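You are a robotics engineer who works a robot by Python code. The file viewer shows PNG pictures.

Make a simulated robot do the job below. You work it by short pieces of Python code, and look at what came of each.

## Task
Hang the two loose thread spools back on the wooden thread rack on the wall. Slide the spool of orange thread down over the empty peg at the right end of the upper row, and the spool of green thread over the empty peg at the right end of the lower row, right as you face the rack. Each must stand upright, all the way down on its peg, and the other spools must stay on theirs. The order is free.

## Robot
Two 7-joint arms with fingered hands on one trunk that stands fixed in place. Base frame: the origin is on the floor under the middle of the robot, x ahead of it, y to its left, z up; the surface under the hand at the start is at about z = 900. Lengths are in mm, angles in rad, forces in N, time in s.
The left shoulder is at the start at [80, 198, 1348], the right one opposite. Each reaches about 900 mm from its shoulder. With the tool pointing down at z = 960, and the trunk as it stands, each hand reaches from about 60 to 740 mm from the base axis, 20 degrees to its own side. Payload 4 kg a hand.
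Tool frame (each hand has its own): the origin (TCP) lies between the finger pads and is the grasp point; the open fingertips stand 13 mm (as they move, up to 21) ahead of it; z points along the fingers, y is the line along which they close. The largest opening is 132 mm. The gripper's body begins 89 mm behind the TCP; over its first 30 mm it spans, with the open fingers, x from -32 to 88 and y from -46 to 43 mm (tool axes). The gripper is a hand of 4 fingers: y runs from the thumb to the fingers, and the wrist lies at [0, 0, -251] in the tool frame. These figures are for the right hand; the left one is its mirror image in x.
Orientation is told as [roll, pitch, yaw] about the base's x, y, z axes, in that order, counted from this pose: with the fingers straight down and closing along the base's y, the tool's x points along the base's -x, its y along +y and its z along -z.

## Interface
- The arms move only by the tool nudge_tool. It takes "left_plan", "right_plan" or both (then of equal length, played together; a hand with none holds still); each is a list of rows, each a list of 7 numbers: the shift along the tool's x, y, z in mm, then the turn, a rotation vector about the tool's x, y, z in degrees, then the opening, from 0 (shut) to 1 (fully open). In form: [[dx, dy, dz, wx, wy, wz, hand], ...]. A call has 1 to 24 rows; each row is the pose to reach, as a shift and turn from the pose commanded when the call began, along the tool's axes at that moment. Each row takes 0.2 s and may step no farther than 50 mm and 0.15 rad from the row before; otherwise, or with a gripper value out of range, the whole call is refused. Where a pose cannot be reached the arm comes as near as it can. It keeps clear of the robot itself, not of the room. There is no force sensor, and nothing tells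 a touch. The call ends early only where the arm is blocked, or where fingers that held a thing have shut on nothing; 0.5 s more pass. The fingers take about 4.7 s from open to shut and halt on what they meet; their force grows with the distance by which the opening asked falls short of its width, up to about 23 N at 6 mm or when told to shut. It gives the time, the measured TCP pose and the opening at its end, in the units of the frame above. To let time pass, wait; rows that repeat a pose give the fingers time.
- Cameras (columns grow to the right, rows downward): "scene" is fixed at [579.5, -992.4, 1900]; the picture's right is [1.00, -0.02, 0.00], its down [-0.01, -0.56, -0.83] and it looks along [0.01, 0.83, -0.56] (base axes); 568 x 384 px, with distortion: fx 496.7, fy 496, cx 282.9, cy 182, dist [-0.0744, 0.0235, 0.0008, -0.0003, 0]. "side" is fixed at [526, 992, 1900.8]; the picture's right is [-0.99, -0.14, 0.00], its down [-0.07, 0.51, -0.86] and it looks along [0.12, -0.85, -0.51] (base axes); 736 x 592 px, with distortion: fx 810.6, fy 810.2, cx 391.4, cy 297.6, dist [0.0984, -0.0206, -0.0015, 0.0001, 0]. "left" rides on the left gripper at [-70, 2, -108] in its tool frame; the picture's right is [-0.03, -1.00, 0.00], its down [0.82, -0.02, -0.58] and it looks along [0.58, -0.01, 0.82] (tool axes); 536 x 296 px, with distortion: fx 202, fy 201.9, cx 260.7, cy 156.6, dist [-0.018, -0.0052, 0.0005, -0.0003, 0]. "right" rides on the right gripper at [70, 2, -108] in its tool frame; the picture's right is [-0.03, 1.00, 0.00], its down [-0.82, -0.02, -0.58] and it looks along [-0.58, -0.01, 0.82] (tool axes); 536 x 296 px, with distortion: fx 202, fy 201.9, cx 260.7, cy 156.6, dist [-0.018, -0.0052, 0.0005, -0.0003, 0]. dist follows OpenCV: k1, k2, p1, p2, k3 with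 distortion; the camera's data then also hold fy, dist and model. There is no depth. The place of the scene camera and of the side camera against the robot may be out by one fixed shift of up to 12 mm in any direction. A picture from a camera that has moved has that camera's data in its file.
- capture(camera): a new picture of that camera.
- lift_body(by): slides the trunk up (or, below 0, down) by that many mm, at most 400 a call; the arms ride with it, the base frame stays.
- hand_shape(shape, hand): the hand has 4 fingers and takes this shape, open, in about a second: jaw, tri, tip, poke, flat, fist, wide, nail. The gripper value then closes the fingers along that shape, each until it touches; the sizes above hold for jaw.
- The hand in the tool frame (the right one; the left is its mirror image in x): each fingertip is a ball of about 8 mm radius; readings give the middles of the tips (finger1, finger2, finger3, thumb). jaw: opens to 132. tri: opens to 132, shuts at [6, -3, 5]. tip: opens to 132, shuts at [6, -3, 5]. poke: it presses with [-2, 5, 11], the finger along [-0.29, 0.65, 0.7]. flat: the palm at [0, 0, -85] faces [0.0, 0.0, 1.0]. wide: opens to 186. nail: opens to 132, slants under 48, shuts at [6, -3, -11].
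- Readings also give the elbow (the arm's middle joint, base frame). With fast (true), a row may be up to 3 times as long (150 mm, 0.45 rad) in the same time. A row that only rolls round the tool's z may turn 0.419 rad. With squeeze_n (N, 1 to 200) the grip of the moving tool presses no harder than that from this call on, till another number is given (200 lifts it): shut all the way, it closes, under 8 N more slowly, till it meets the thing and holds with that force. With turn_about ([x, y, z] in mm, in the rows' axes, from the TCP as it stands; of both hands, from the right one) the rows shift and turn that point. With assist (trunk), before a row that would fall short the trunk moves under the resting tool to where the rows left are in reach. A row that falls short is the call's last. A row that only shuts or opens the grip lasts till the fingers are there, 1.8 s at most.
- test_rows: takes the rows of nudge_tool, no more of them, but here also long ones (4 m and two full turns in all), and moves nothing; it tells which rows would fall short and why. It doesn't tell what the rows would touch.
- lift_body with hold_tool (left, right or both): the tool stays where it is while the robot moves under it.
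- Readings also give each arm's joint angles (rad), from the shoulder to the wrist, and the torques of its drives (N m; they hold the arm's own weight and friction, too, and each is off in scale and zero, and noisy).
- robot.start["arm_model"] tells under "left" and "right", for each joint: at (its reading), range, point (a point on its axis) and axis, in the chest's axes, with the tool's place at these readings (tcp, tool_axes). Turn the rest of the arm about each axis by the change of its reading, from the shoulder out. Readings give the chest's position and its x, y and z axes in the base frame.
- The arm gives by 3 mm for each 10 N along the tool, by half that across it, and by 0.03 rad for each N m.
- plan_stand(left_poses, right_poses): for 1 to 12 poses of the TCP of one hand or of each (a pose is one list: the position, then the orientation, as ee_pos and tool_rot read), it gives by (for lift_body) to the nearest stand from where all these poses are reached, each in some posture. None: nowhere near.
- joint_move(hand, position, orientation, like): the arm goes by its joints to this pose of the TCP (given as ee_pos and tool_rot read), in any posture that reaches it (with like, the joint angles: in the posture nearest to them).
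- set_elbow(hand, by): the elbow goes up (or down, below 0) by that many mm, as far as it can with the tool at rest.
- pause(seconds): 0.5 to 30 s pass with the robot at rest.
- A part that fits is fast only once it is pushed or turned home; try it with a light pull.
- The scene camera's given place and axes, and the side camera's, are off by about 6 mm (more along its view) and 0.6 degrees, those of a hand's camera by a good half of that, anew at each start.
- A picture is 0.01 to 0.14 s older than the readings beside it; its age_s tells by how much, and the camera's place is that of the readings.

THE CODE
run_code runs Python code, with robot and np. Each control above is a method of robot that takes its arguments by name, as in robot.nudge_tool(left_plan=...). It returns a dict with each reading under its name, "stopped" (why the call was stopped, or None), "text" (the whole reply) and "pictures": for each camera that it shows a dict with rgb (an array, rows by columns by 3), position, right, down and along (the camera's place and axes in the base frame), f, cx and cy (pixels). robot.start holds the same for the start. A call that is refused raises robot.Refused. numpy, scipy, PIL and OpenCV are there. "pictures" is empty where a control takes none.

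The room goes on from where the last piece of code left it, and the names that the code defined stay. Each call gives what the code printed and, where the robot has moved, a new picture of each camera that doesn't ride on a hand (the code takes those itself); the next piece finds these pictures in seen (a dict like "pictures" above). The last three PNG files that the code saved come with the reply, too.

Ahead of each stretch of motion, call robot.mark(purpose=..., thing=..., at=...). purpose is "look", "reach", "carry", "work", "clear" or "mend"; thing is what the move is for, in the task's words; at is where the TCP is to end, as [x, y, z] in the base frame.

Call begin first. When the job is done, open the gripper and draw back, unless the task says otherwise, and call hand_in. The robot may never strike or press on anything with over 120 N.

Request:
begin()

```text
The code runs in /workdir/runs/start0.
time_s: 0.0
left_ee_pos: [682.1, 197.1, 1245.2]
left_tool_rot: [0.001, 0.002, 0.001]
left_finger_gap: 132.1
left_shape: jaw
left_fingertips: [[-17.9, 74.0, 4.7], [18.3, 73.9, 5.0], [18.9, -74.5, 5.2], [-18.0, -73.9, 4.5]]
left_joint angles: [0.0, 1.292, 0.607, 0.152, 1.89, 2.813, -2.822]
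left_joint torques: [0.61, 21.92, 12.5, 5.7, 0.02, -0.07, 0.11]
left_elbow: [389.8, 197.2, 1390.0]
right_ee_pos: [681.5, -196.9, 1103.6]
right_tool_rot: [0.0, 0.0, 0.001]
right_finger_gap: 131.9
right_shape: jaw
right_fingertips: [[17.5, 74.2, 5.2], [-17.9, 73.6, 5.0], [-18.2, -74.3, 4.9], [18.0, -73.6, 5.2]]
right_joint angles: [0.0, 0.965, 0.367, 0.724, 1.878, 2.827, 0.307]
right_joint torques: [0.22, 21.72, 11.54, 5.86, 0.0, 0.01, -0.05]
right_elbow: [393.0, -199.2, 1246.8]
trunk travel left (down, up): [-757.0, 83.0]
chest position: [6.4, -0.3, 1346.6]
chest axes: [[1.0, 0.0, -0.0041], [0.0, 1.0, 0.0], [0.0041, 0.0, 1.0]]
at 0 s; pictures: scene, side
```

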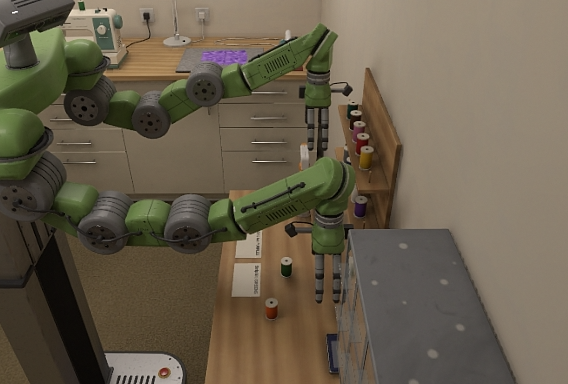

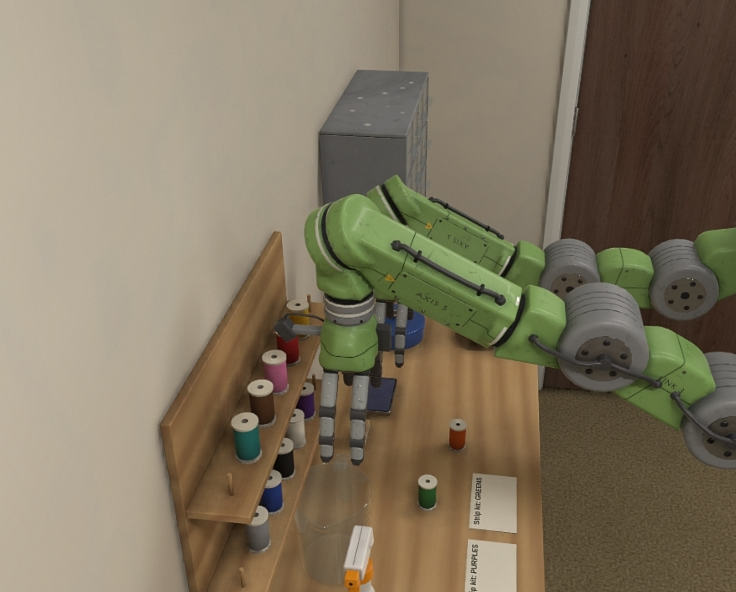

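```python
import cv2, json
from PIL import Image
print(robot.start.keys())
print(robot.start["arm_model"])
P={}
for c in ["scene","side","left","right"]:
    r=robot.capture(camera=c)
    P[c]=r["pictures"][c]
    print(c,{k:v for k,v in P[c].items() if k!="rgb"})
def save(img,name,s=2):
    im=Image.fromarray(img); im=im.resize((int(im.width*s),int(im.height*s)),Image.LANCZOS); im.save(name)
save(P["scene"]["rgb"],"scene.png",3)
save(P["left"]["rgb"],"left.png",3)
save(P["right"]["rgb"],"right.png",3)
```

```text
dict_keys(['stopped', 'text', 'time_s', 'left_ee_pos', 'left_tool_rot', 'left_finger_gap', 'left_shape', 'left_fingertips', 'left_joint angles', 'left_joint torques', 'left_elbow', 'right_ee_pos', 'right_tool_rot', 'right_finger_gap', 'right_shape', 'right_fingertips', 'right_joint angles', 'right_joint torques', 'right_elbow', 'trunk travel left (down, up)', 'chest position', 'chest axes', 'pictures', 'arm_model'])
{'left': {'at': [0.0, 1.29207, 0.6079, 0.15167, 1.88984, 2.81417, -2.82237], 'range': [[-1.8675, 1.8675], [-1.15192, 2.16421], [-0.45379, 1.65806], [0.03491, 2.56563], [-2.86234, 2.86234], [-2.86234, 2.86234], [-3.00197, 3.00197]], 'point': [[74.0, 197.6, 100.5], [74.4, 197.6, 0.5], [236.1, 197.6, -45.1], [383.0, 197.5, 43.9], [486.2, 197.5, 57.6], [669.7, 197.5, 154.3], [670.2, 197.5, 84.3]], 'axis': [[-0.0041, 0.0, 1.0], [-0.0001, -1.0, 0.0], [-0.0001, -1.0, 0.0], [-0.0001, -1.0, 0.0], [-0.8847, 0.0, -0.4662], [-0.8258, 0.2717, 0.4942], [-0.0072, 0.0001, 1.0]], 'slides': [False, False, False, False, False, False, False], 'tcp': [671.5, 197.5, -97.0], 'tool_axes': [[-1.0, -0.0001, -0.0072], [-0.0001, 1.0, -0.0001], [0.0072, -0.0001, -1.0]]}, 'right': {'at': [0.0, 0.96464, 0.36704, 0.72379, 1.87815, 2.82708, 0.30735], 'range': [[-1.8675, 1.8675], [-1.15192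, 2.16421], [-0.45379, 1.65806], [0.03491, 2.56563], [-2.86234, 2.86234], [-2.86234, 2.86234], [-3.00197, 3.00197]], 'point': [[74.0, -197.5, 100.5], [74.4, -197.5, 0.5], [212.8, -197.5, -94.6], [384.6, -197.5, -98.7], [487.7, -197.5, -84.6], [670.9, -197.4, 12.8], [671.4, -197.4, -57.2]], 'axis': [[0.0041, 0.0, -1.0], [0.0001, -1.0, 0.0], [0.0001, -1.0, 0.0], [0.0001, -1.0, 0.0], [0.8829, 0.0001, 0.4696], [0.8292, 0.262, -0.4938], [0.0076, 0.0002, -1.0]], 'slides': [False, False, False, False, False, False, False], 'tcp': [672.8, -197.4, -238.5], 'tool_axes': [[-1.0, 0.0001, -0.0076], [0.0001, 1.0, 0.0002], [0.0076, 0.0002, -1.0]]}}
scene {'position': array([ 579.5, -992.4, 1900. ]), 'right': array([ 0.9998, -0.0177,  0.    ]), 'down': array([-0.0099, -0.5596, -0.8287]), 'along': array([ 0.0147,  0.8286, -0.5597]), 'f': 496.7, 'cx': 282.9, 'cy': 182.0, 'fy': 496.0, 'dist': array([-0.0744,  0.0235,  0.0008, -0.0003,  0.    ]), 'model': 'radial', 'age_s': 0.048}
side {'position': array([ 526. ,  992. , 1900.8]), 'right': array([-0.9906, -0.1365,  0.    ]), 'down': array([-0.0702,  0.5094, -0.8577]), 'along': array([ 0.117 , -0.8497, -0.5142]), 'f': 810.6, 'cx': 391.4, 'cy': 297.6, 'fy': 810.2, 'dist': array([ 0.0984, -0.0206, -0.0015,  0.0001,  0.    ]), 'model': 'radial', 'age_s': 0.033}
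left {'position': array([ 751.9,  200.1, 1351.9]), 'right': array([ 2.530e-02, -9.997e-01, -5.000e-04]), 'down': array([-0.8158, -0.0209,  0.578 ]), 'along': array([-0.5778, -0.0142, -0.8161]), 'f': 202.0, 'cx': 260.7, 'cy': 156.6, 'fy': 201.9, 'dist': array([-0.018 , -0.0052,  0.0005, -0.0003,  0.    ]), 'model': 'radial', 'age_s': 0.051}
right {'position': array([ 612.4, -195.6, 1211.6]), 'right': array([0.0249, 0.9997, 0.0018]), 'down': array([ 0.8156, -0.0214,  0.5782]), 'along': array([ 0.5781, -0.0129, -0.8159]), 'f': 202.0, 'cx': 260.7, 'cy': 156.6, 'fy': 201.9, 'dist': array([-0.018 , -0.0052,  0.0005, -0.0003,  0.    ]), 'model': 'radial', 'age_s': 0.043}
at 0 s; pictures: scene.png, left.png, right.png
```

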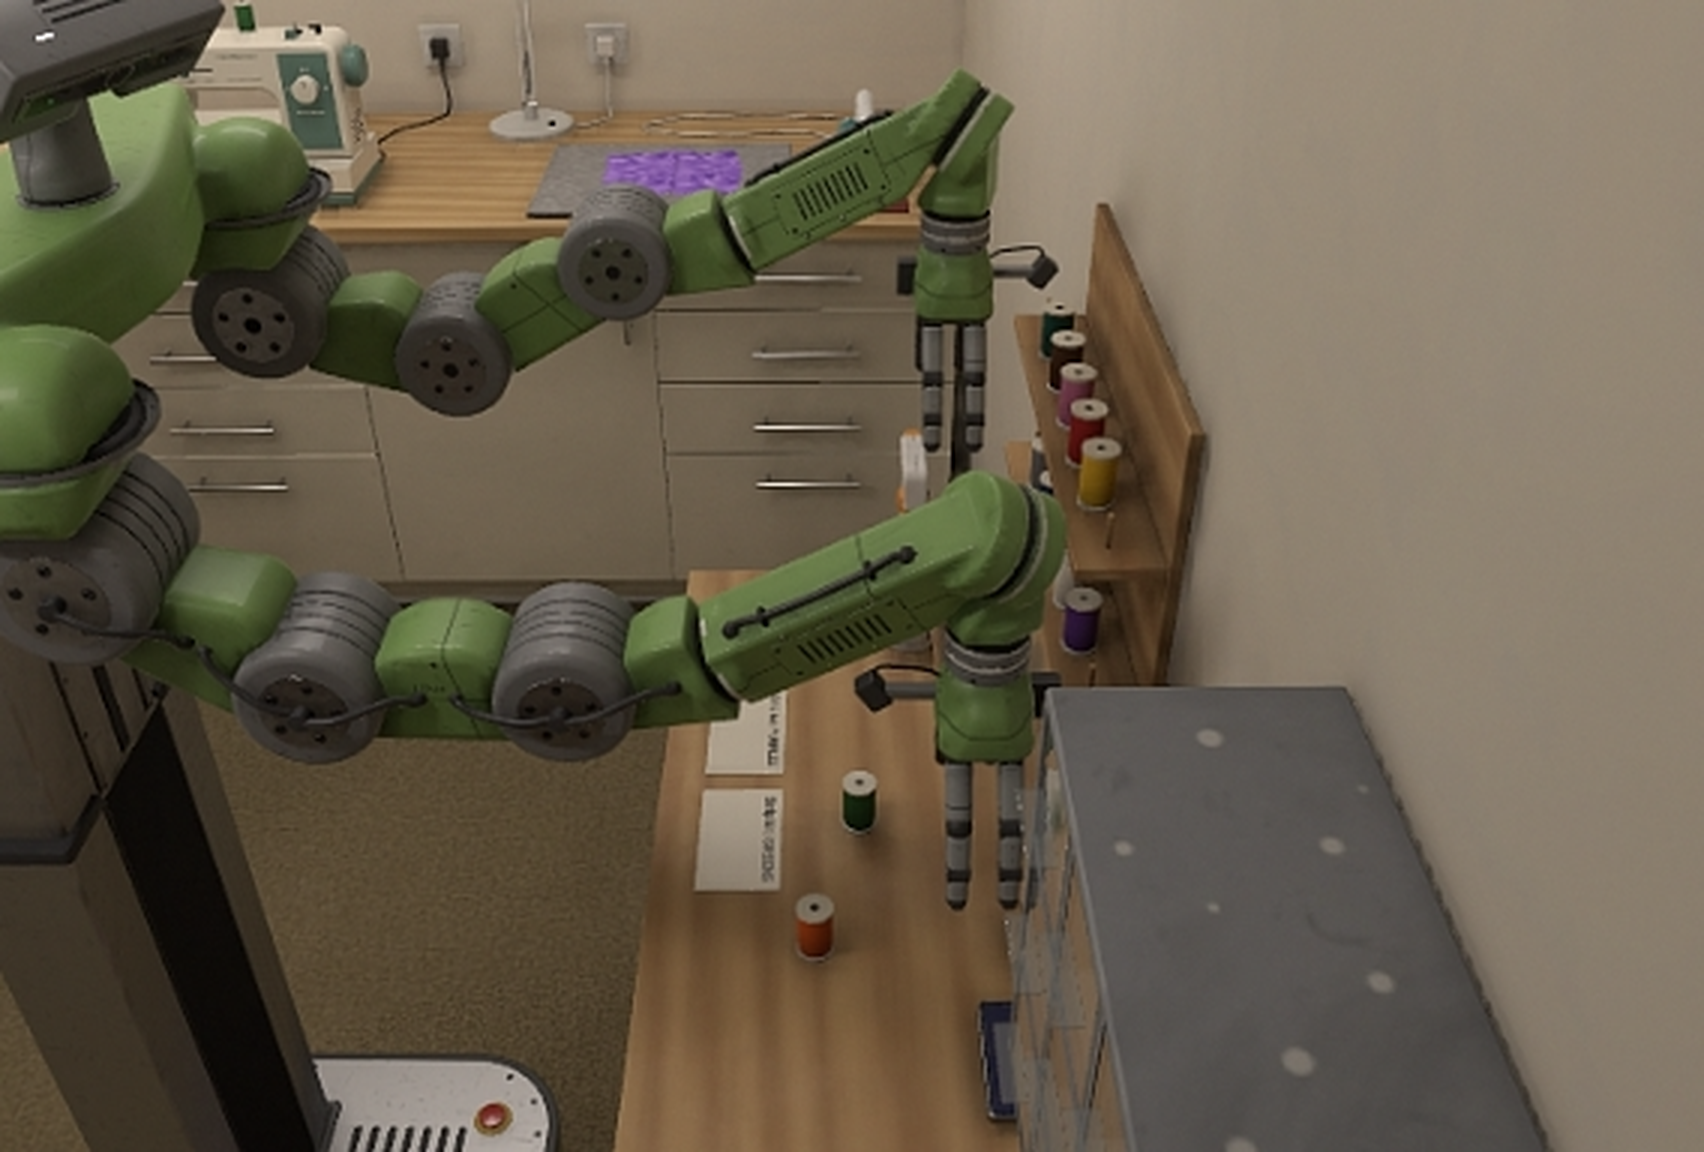

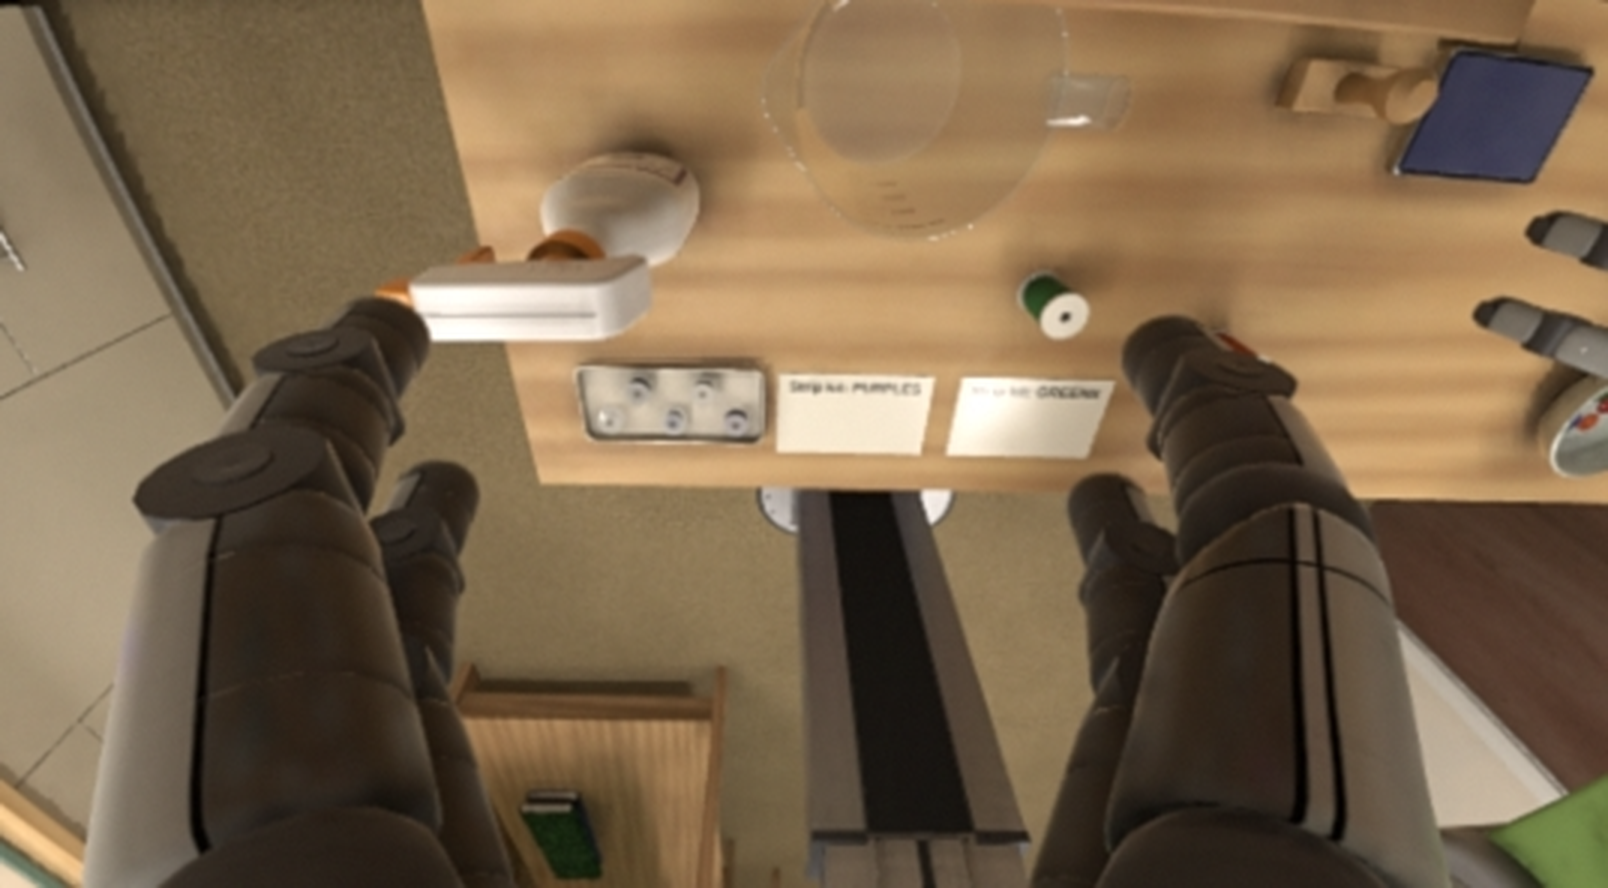

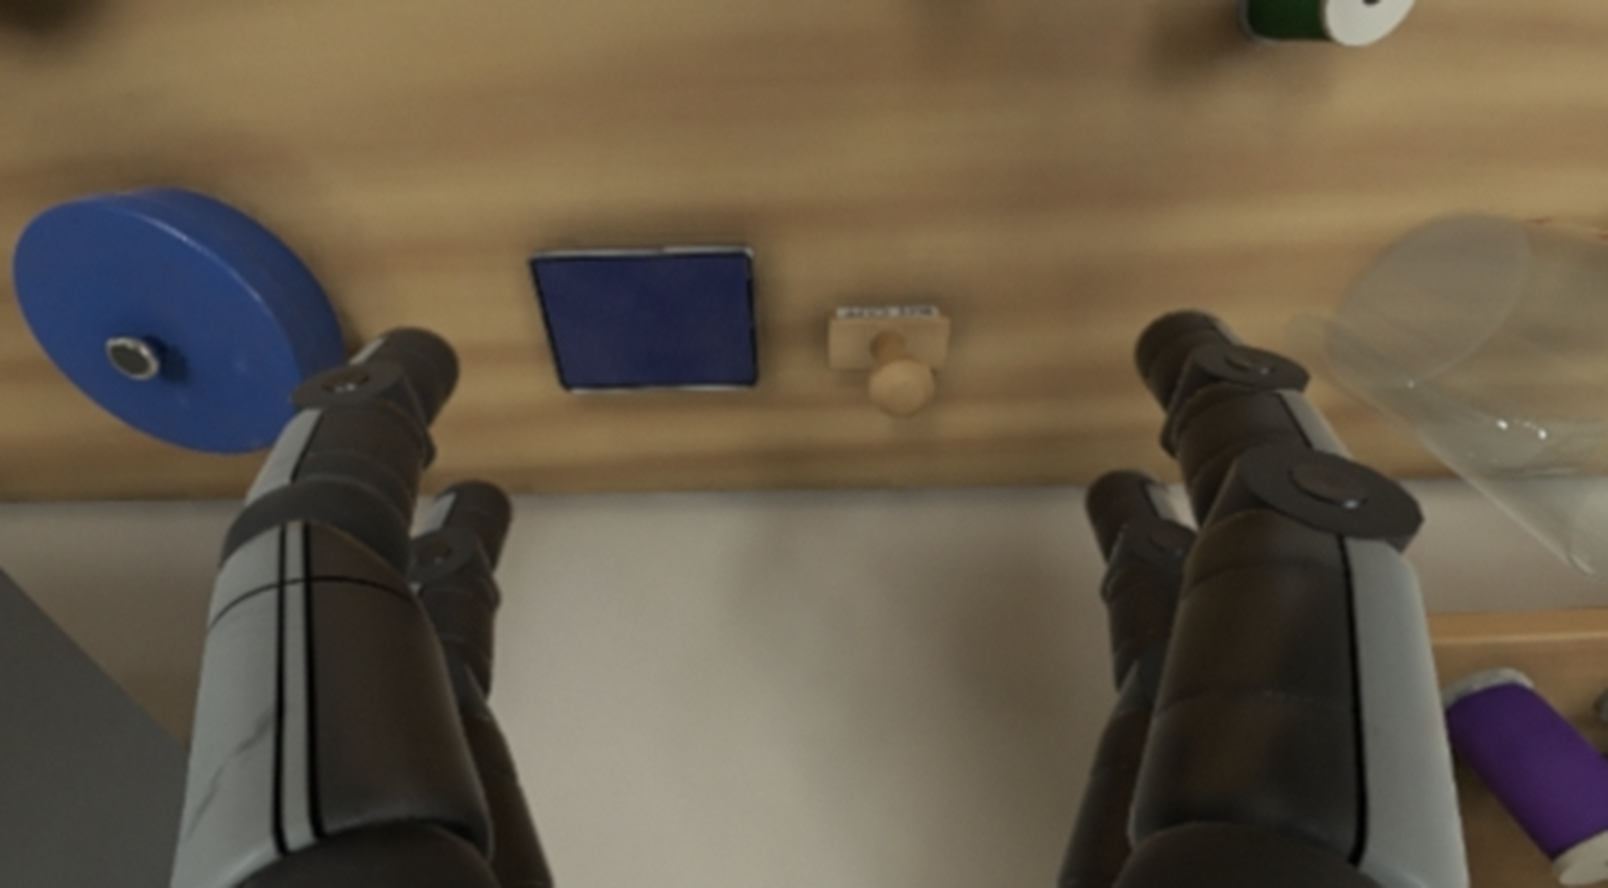

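```python
from scipy.spatial.transform import Rotation as Rot
from scipy.optimize import least_squares
def Kmat(p): return np.array([[p['f'],0,p['cx']],[0,p.get('fy',p['f']),p['cy']],[0,0,1.]])
def Rm(p):
    R=np.array([p['right'],p['down'],p['along']]).T
    u,s,vt=np.linalg.svd(R); return u@vt
def ray(p,uv):
    n=cv2.undistortPoints(np.array([[uv]],float),Kmat(p),np.array(p['dist'],float))[0,0]
    d=Rm(p)@np.array([n[0],n[1],1]); return np.array(p['position'],float),d/np.linalg.norm(d)
def proj(p,X):
    X=np.atleast_2d(np.array(X,float)); Xc=(X-p['position'])@Rm(p)
    uv,_=cv2.projectPoints(Xc.reshape(-1,1,3),np.zeros(3),np.zeros(3),Kmat(p),np.array(p['dist'],float))
    return uv.reshape(-1,2)
def tri(obs):
    A=np.zeros((3,3));b=np.zeros(3);rs=[]
    for p,uv in obs:
        o,d=ray(p,uv);M=np.eye(3)-np.outer(d,d);A+=M;b+=M@o;rs.append((o,M))
    X=np.linalg.solve(A,b)
    return X,[round(float(np.linalg.norm(M@(X-o))),1) for o,M in rs]
def onplane(p,uv,ax,val):
    o,d=ray(p,uv); return o+d*(val-o[ax])/d[ax]
def crop(p,box,s,name=None,pts=None,grid=10):
    img=p['rgb'] if isinstance(p,dict) else p
    x0,y0,x1,y1=box
    c=cv2.resize(np.ascontiguousarray(img[y0:y1,x0:x1]),None,fx=s,fy=s,interpolation=cv2.INTER_CUBIC)
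    if grid:
        for x in range((x0//grid+1)*grid,x1,grid):
            X=int((x-x0+.5)*s); cv2.line(c,(X,0),(X,8),(255,255,0),1); cv2.putText(c,str(x),(X-12,20),0,0.38,(255,255,0),1)
        for y in range((y0//grid+1)*grid,y1,grid):
            Y=int((y-y0+.5)*s); cv2.line(c,(0,Y),(8,Y),(255,255,0),1); cv2.putText(c,str(y),(10,Y+4),0,0.38,(255,255,0),1)
    if pts is not None:
        for u,v in pts: cv2.circle(c,(int((u-x0+.5)*s),int((v-y0+.5)*s)),2,(0,255,255),-1)
    if name: Image.fromarray(c).save(name)
    return c
def avgcap(cam,n=6):
    ims=[]
    for i in range(n):
        p=robot.capture(camera=cam)["pictures"][cam]; ims.append(p['rgb'].astype(float))
    p=dict(p); p['rgb']=np.clip(np.mean(ims,0),0,255).astype(np.uint8); return p
P0={c:avgcap(c) for c in ["scene","side","left","right"]}
print(np.abs(P0['scene']['rgb'].astype(int)-P['scene']['rgb']).mean())
crop(P0['scene'],(330,130,420,240),10,'a.png')
crop(P0['side'],(250,270,350,440),7,'b.png')
crop(P0['side'],(150,380,350,592),5,'c.png')
```

```text
0.7063557560641628
at 0 s; pictures: a.png, b.png, c.png
```

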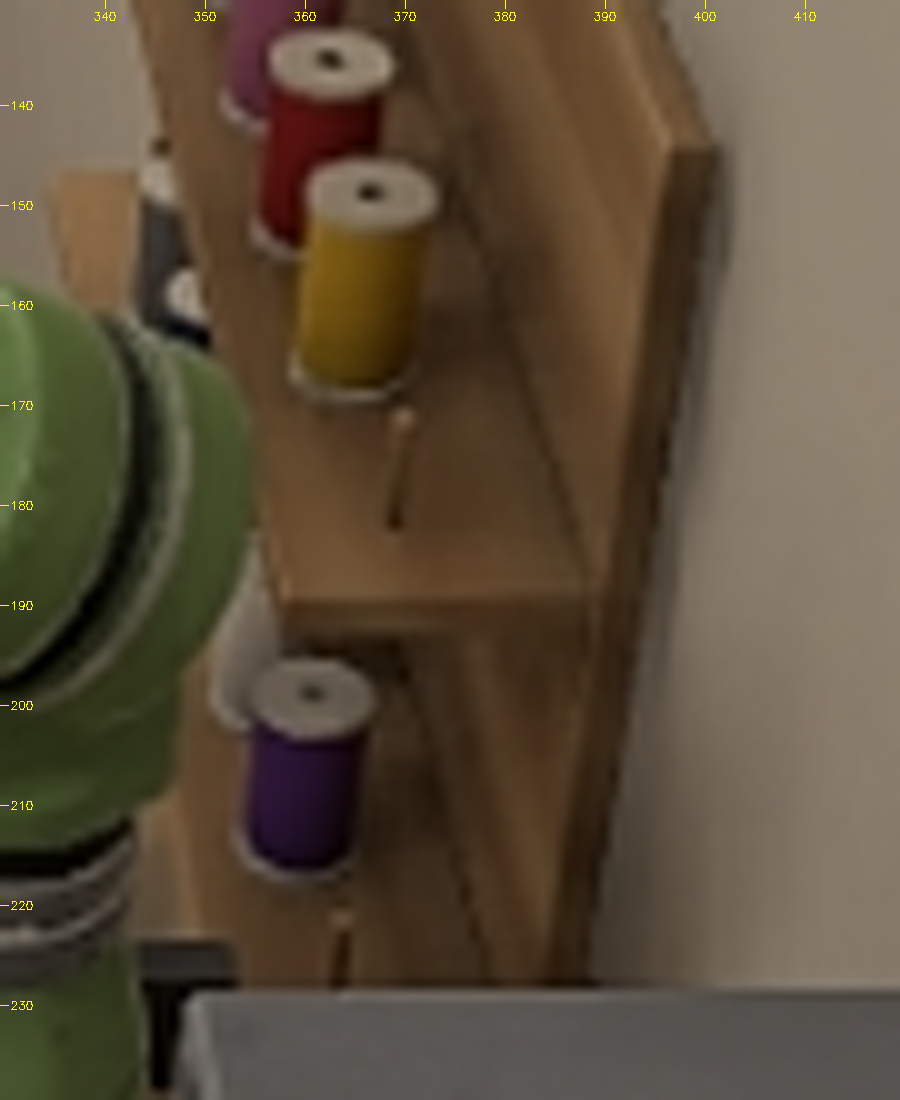

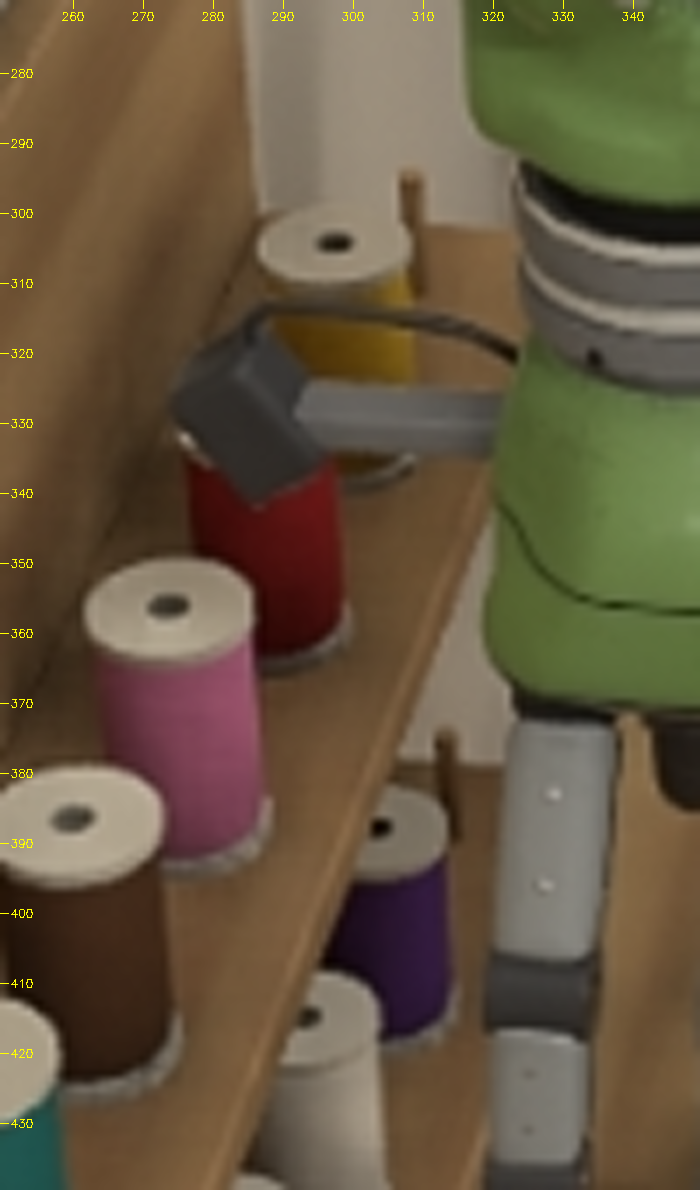

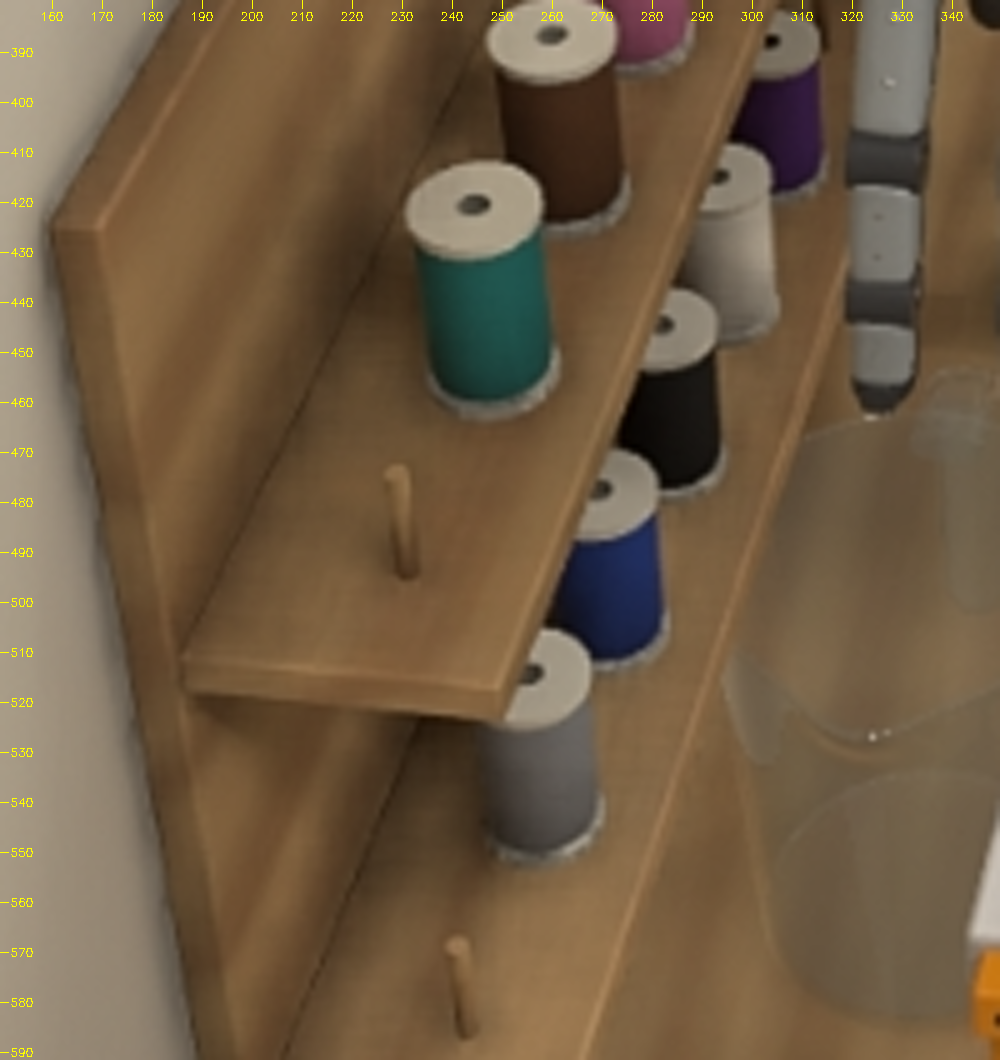

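```python
crop(P0['scene'],(255,245,350,330),10,'a.png')
crop(P0['side'],(400,405,500,525),8,'b.png')
crop(P0['scene'],(295,55,410,170),9,'c.png')
```

```text
at 0 s; pictures: a.png, b.png, c.png
```

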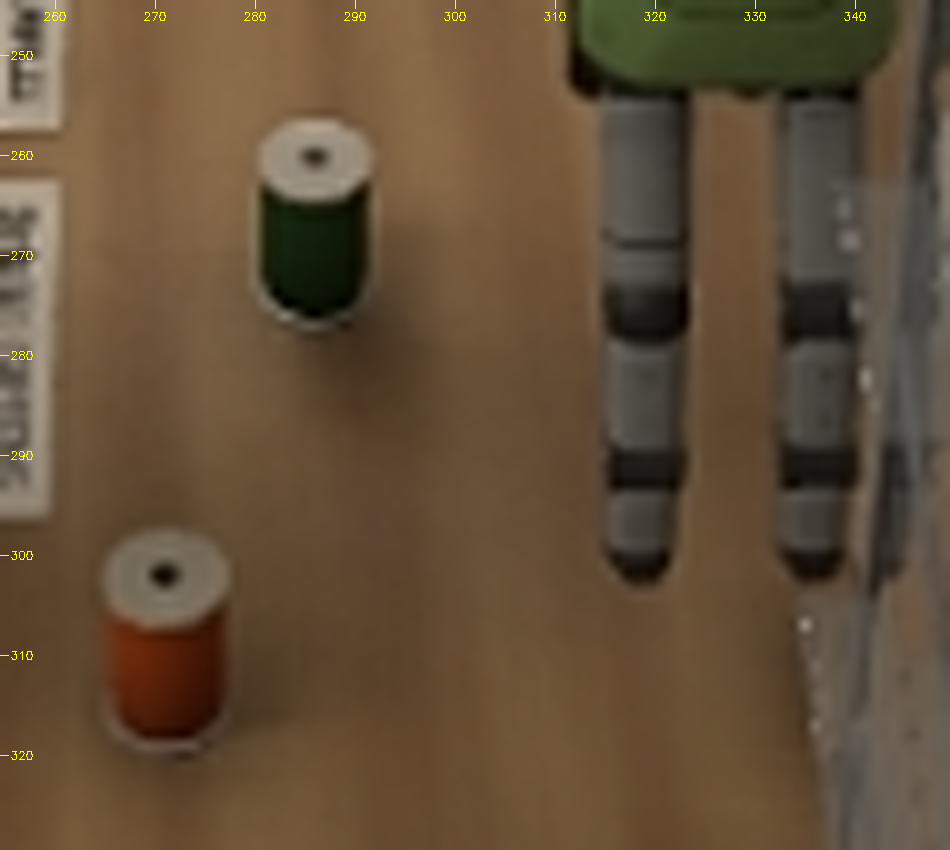

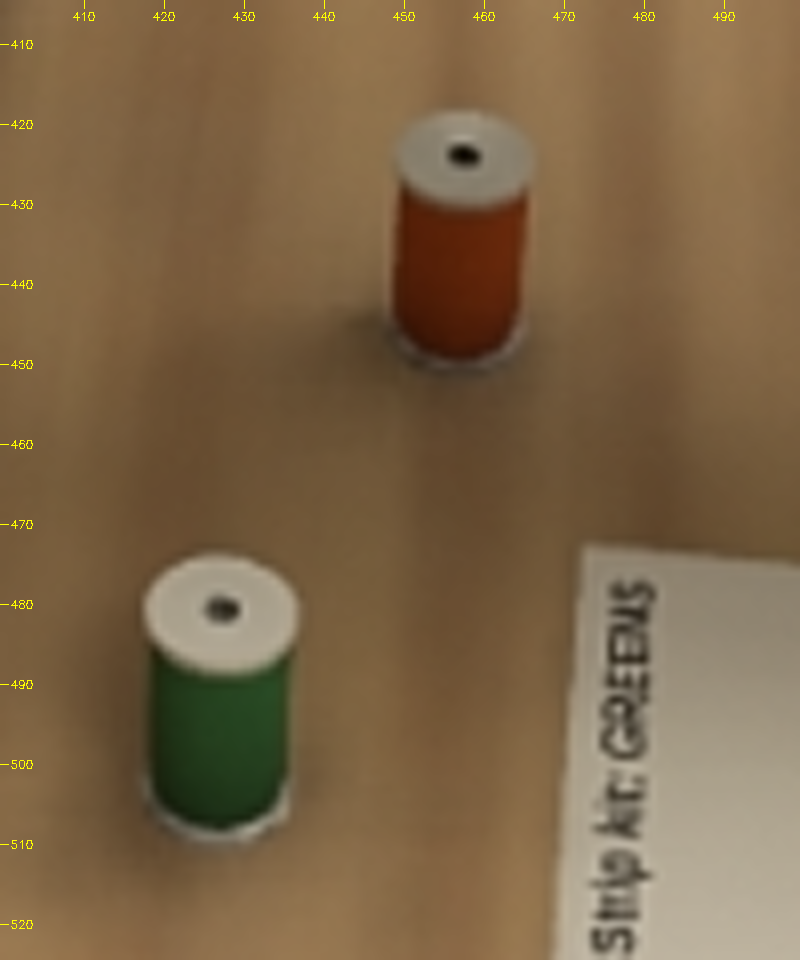

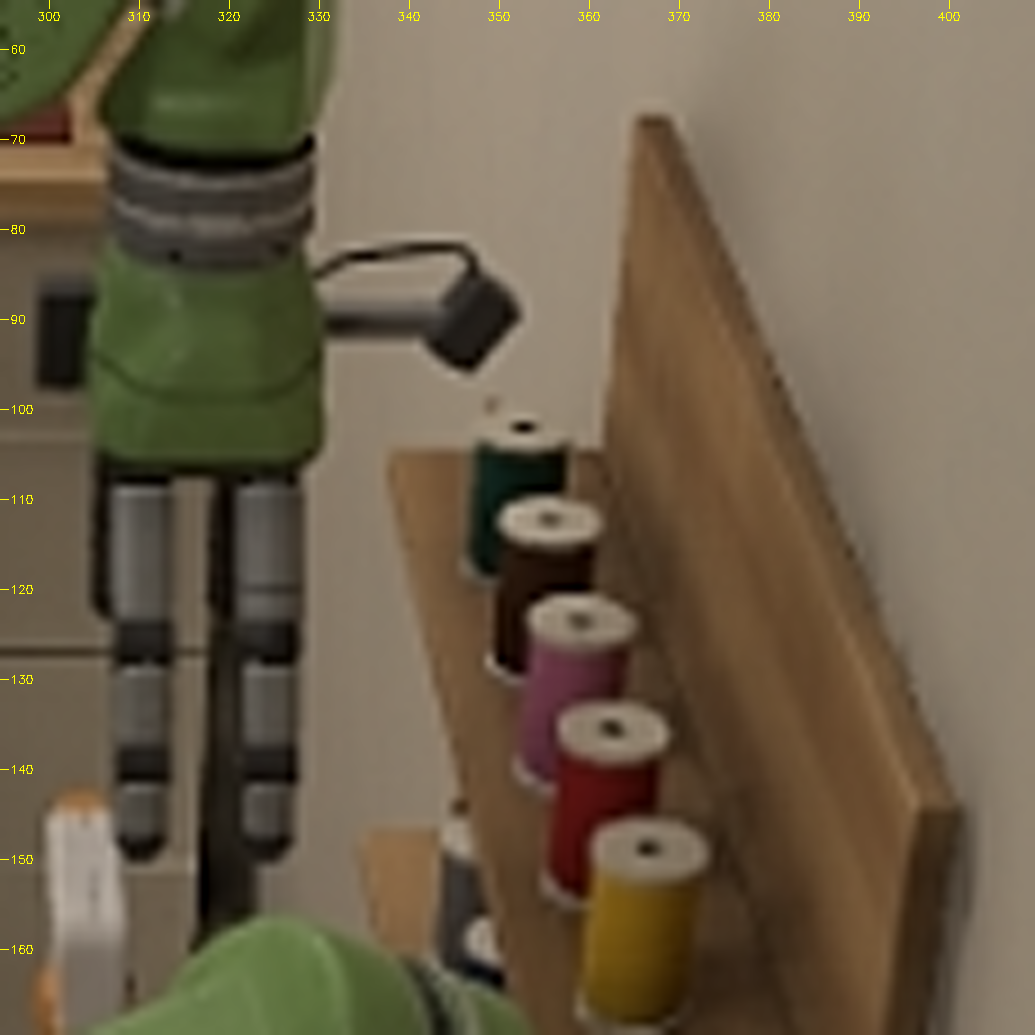

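```python
sc,sd=P0['scene'],P0['side']
F={
'green':((286.0,260.2),(427.3,480.6)),
'orange':((271.0,302.0),(457.5,423.9)),
'yellow':((366.5,148.7),(297.5,304.2)),
'pink':((359.0,123.5),(273.7,356.1)),
'brown':((355.6,112.3),(260.0,386.5)),
'teal':((352.7,102.0),(244.4,420.4)),
'purple':((360.7,198.8),(303.9,387.7)),
'pegU':((369.8,171.2),(308.4,294.8)),
'pegL':((363.7,221.2),(313.4,374.5)),
'pegUleft':((349.0,99.4),(229.0,473.6)),
'shelfU_fl':((337.5,104.6),(249.5,517.3)),
'backtop_fl':((365.2,67.4),(170.3,425.5)),
}
for k,(a,b) in F.items():
    print(k,*tri([(sc,a),(sd,b)]))
def Rtool(rpy): return Rot.from_euler('xyz',rpy).as_matrix()@np.diag([-1,1,-1.])
st=robot.start
tips={}
for h in ['left','right']:
    tips[h]=np.array(st[h+'_ee_pos'])+np.array(st[h+'_fingertips'])@Rtool(st[h+'_tool_rot']).T
    print(h,tips[h],proj(sc,tips[h]),proj(sd,tips[h]))
crop(sd,(305,330,425,480),7,'a.png',pts=list(proj(sd,tips['left']))+list(proj(sd,tips['right'])))
crop(sd,(255,55,445,260),5,'b.png')
print(proj(P0['right'],tips['right']),proj(P0['left'],tips['left']),proj(P0['left'],tips['right']))
crop(P0['right'],(0,0,536,296),3,'c.png',pts=proj(P0['right'],tips['right']),grid=20)
```

```text
green [604.00866625  10.39274716 964.23873558] [1.8, 1.8]
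orange [ 564.00752998 -139.30063285  963.37486805] [1.0, 1.0]
yellow [ 795.61568559   33.72960979 1299.92149484] [2.9, 2.9]
pink [ 796.02591814  163.60520225 1300.45998131] [3.4, 3.4]
brown [ 795.90582851  228.75750072 1300.94244247] [3.8, 3.8]
teal [ 796.27188734  293.49151176 1301.45378543] [4.3, 4.3]
purple [ 794.61351712   33.79090532 1151.45126783] [2.9, 2.9]
pegU [ 795.46605625  -30.79292347 1277.32395124] [2.6, 2.6]
pegL [ 795.00337683  -30.25955944 1129.22111235] [2.5, 2.5]
pegUleft [ 795.77555749  357.92553162 1280.14002099] [4.1, 4.1]
shelfU_fl [ 766.60055853  388.19872217 1249.33542656] [4.1, 4.1]
backtop_fl [ 839.73463751  386.65159033 1367.83129313] [5.6, 5.6]
left [[ 699.91669861  271.12251671 1240.53821161]
 [ 663.71628862  270.98661628 1240.31051232]
 [ 663.26399302  122.58636399 1239.96331314]
 [ 700.16470267  123.22256471 1240.59011143]] [[317.18128893 125.50398421]
 [304.5347584  125.68677004]
 [307.44002682 152.2098279 ]
 [321.55081321 151.76183333]] [[329.55436862 453.8262271 ]
 [359.44992748 456.67102891]
 [378.54515621 382.25213682]
 [351.50766511 379.9261908 ]]
right [[ 663.92580876 -122.7175371  1098.4       ]
 [ 699.32639106 -123.2821368  1098.6       ]
 [ 699.77429089 -271.18176285 1098.7       ]
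 [ 663.57360899 -270.5179632  1098.4       ]] [[312.12581031 256.79244473]
 [327.11052876 256.68765104]
 [333.5855882  304.1514191 ]
 [316.5158721  304.29171916]] [[400.51989299 362.81258088]
 [379.93326715 360.86895153]
 [391.5185826  314.98213517]
 [410.83285037 316.72885229]]
[[382.79978929 115.38930093]
 [366.0787173  162.32128517]
 [157.66273354 167.25866805]
 [140.27576885 120.5911737 ]] [[139.90435094 117.47995027]
 [156.56536292 165.12123626]
 [365.96524907 169.53160897]
 [384.92158941 122.93365122]] [[497.21089972 106.60464442]
 [514.82671811  80.46239444]
 [592.14997249  90.70653525]
 [578.0979898  113.12886293]]
at 0 s; pictures: a.png, b.png, c.png
```

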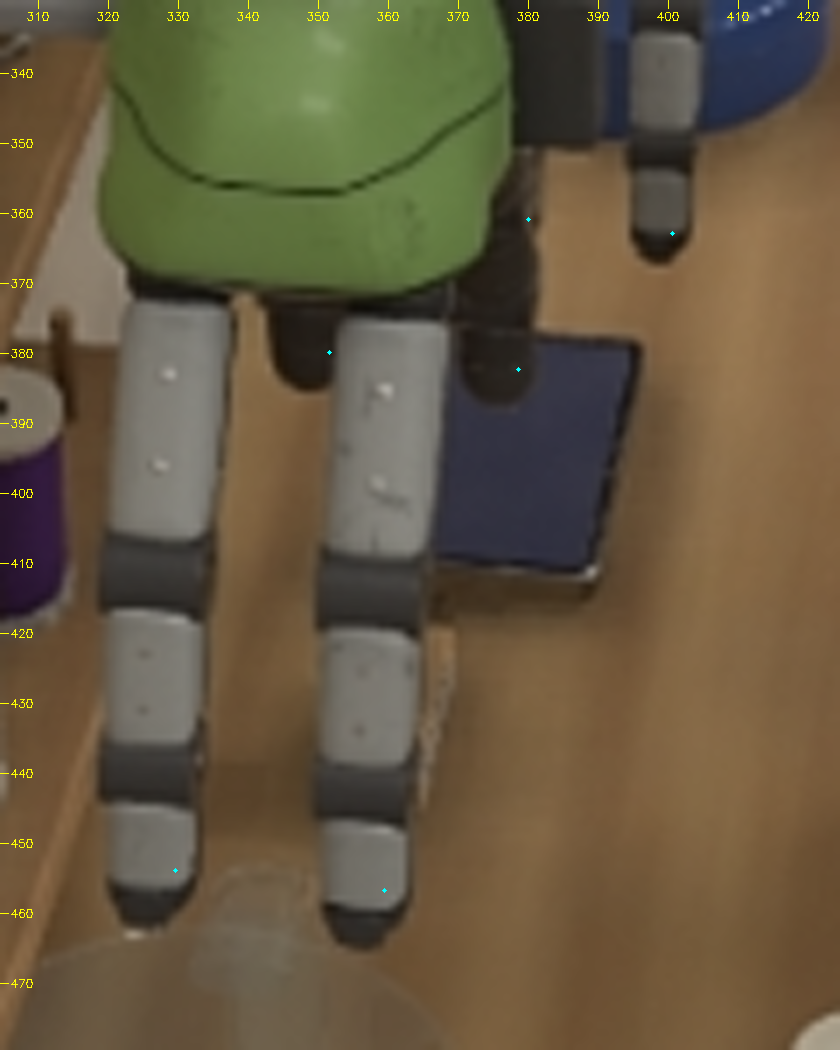

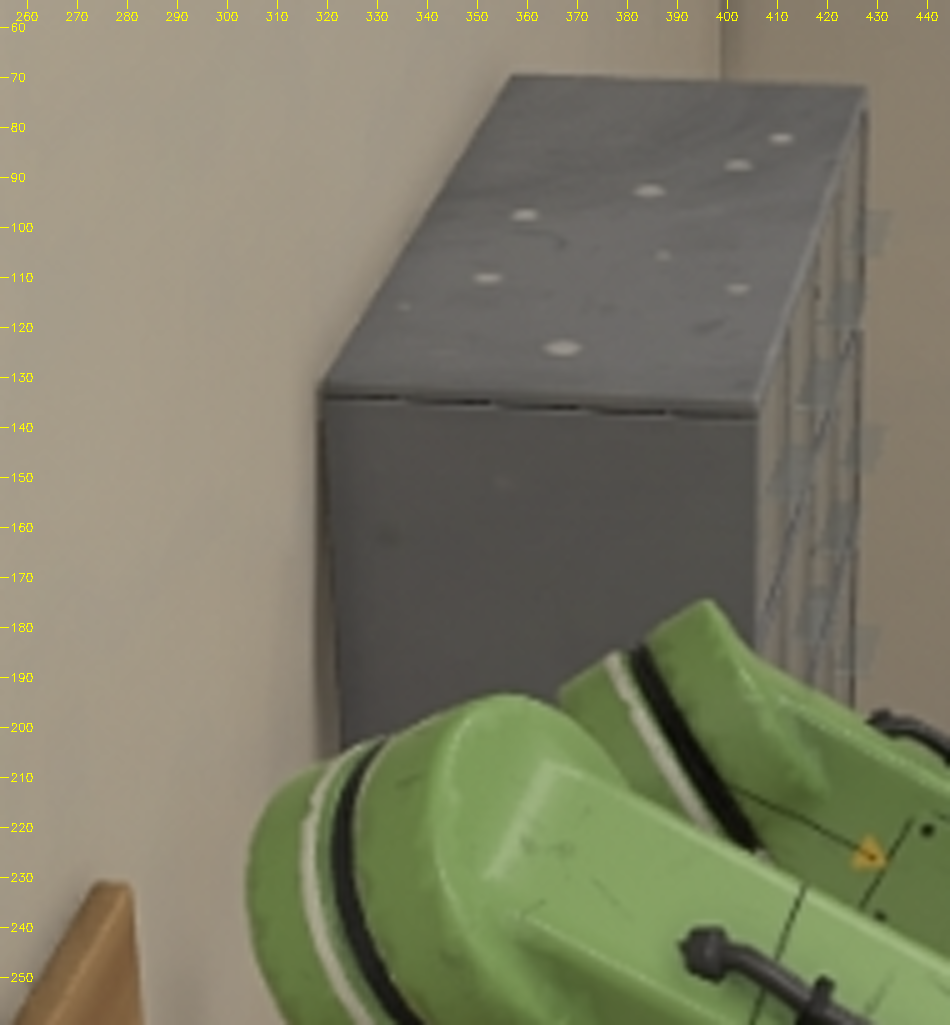

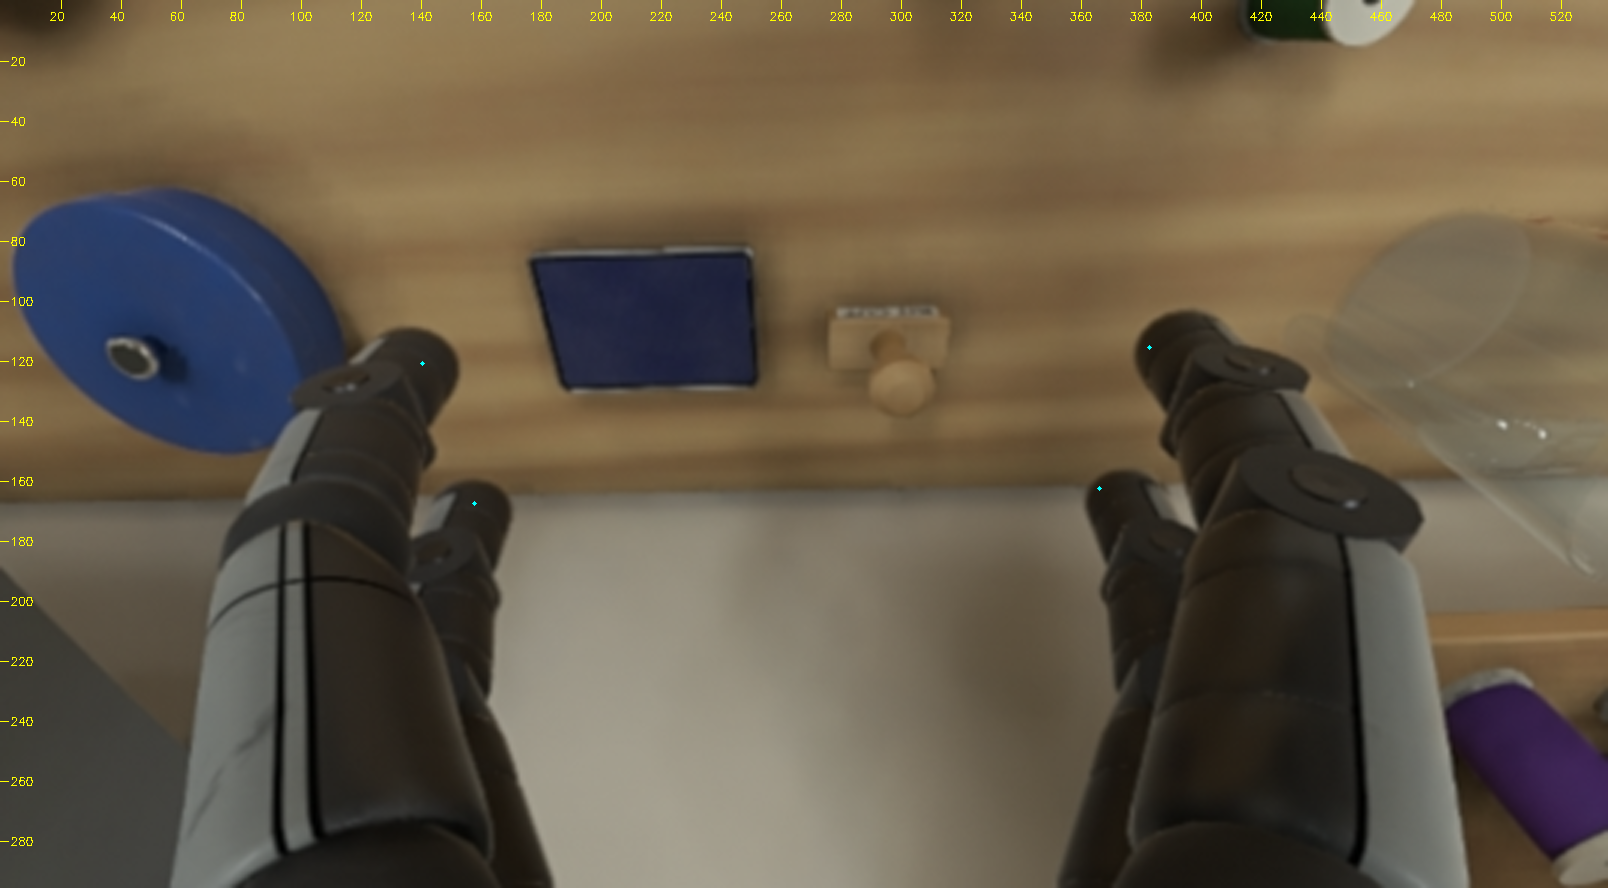

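```python
crop(P0['left'],(250,70,440,170),8,'a.png')
crop(P0['left'],(416,0,536,130),8,'b.png')
crop(P0['side'],(455,460,560,592),7,'c.png')
```

```text
at 0 s; pictures: a.png, b.png, c.png
```

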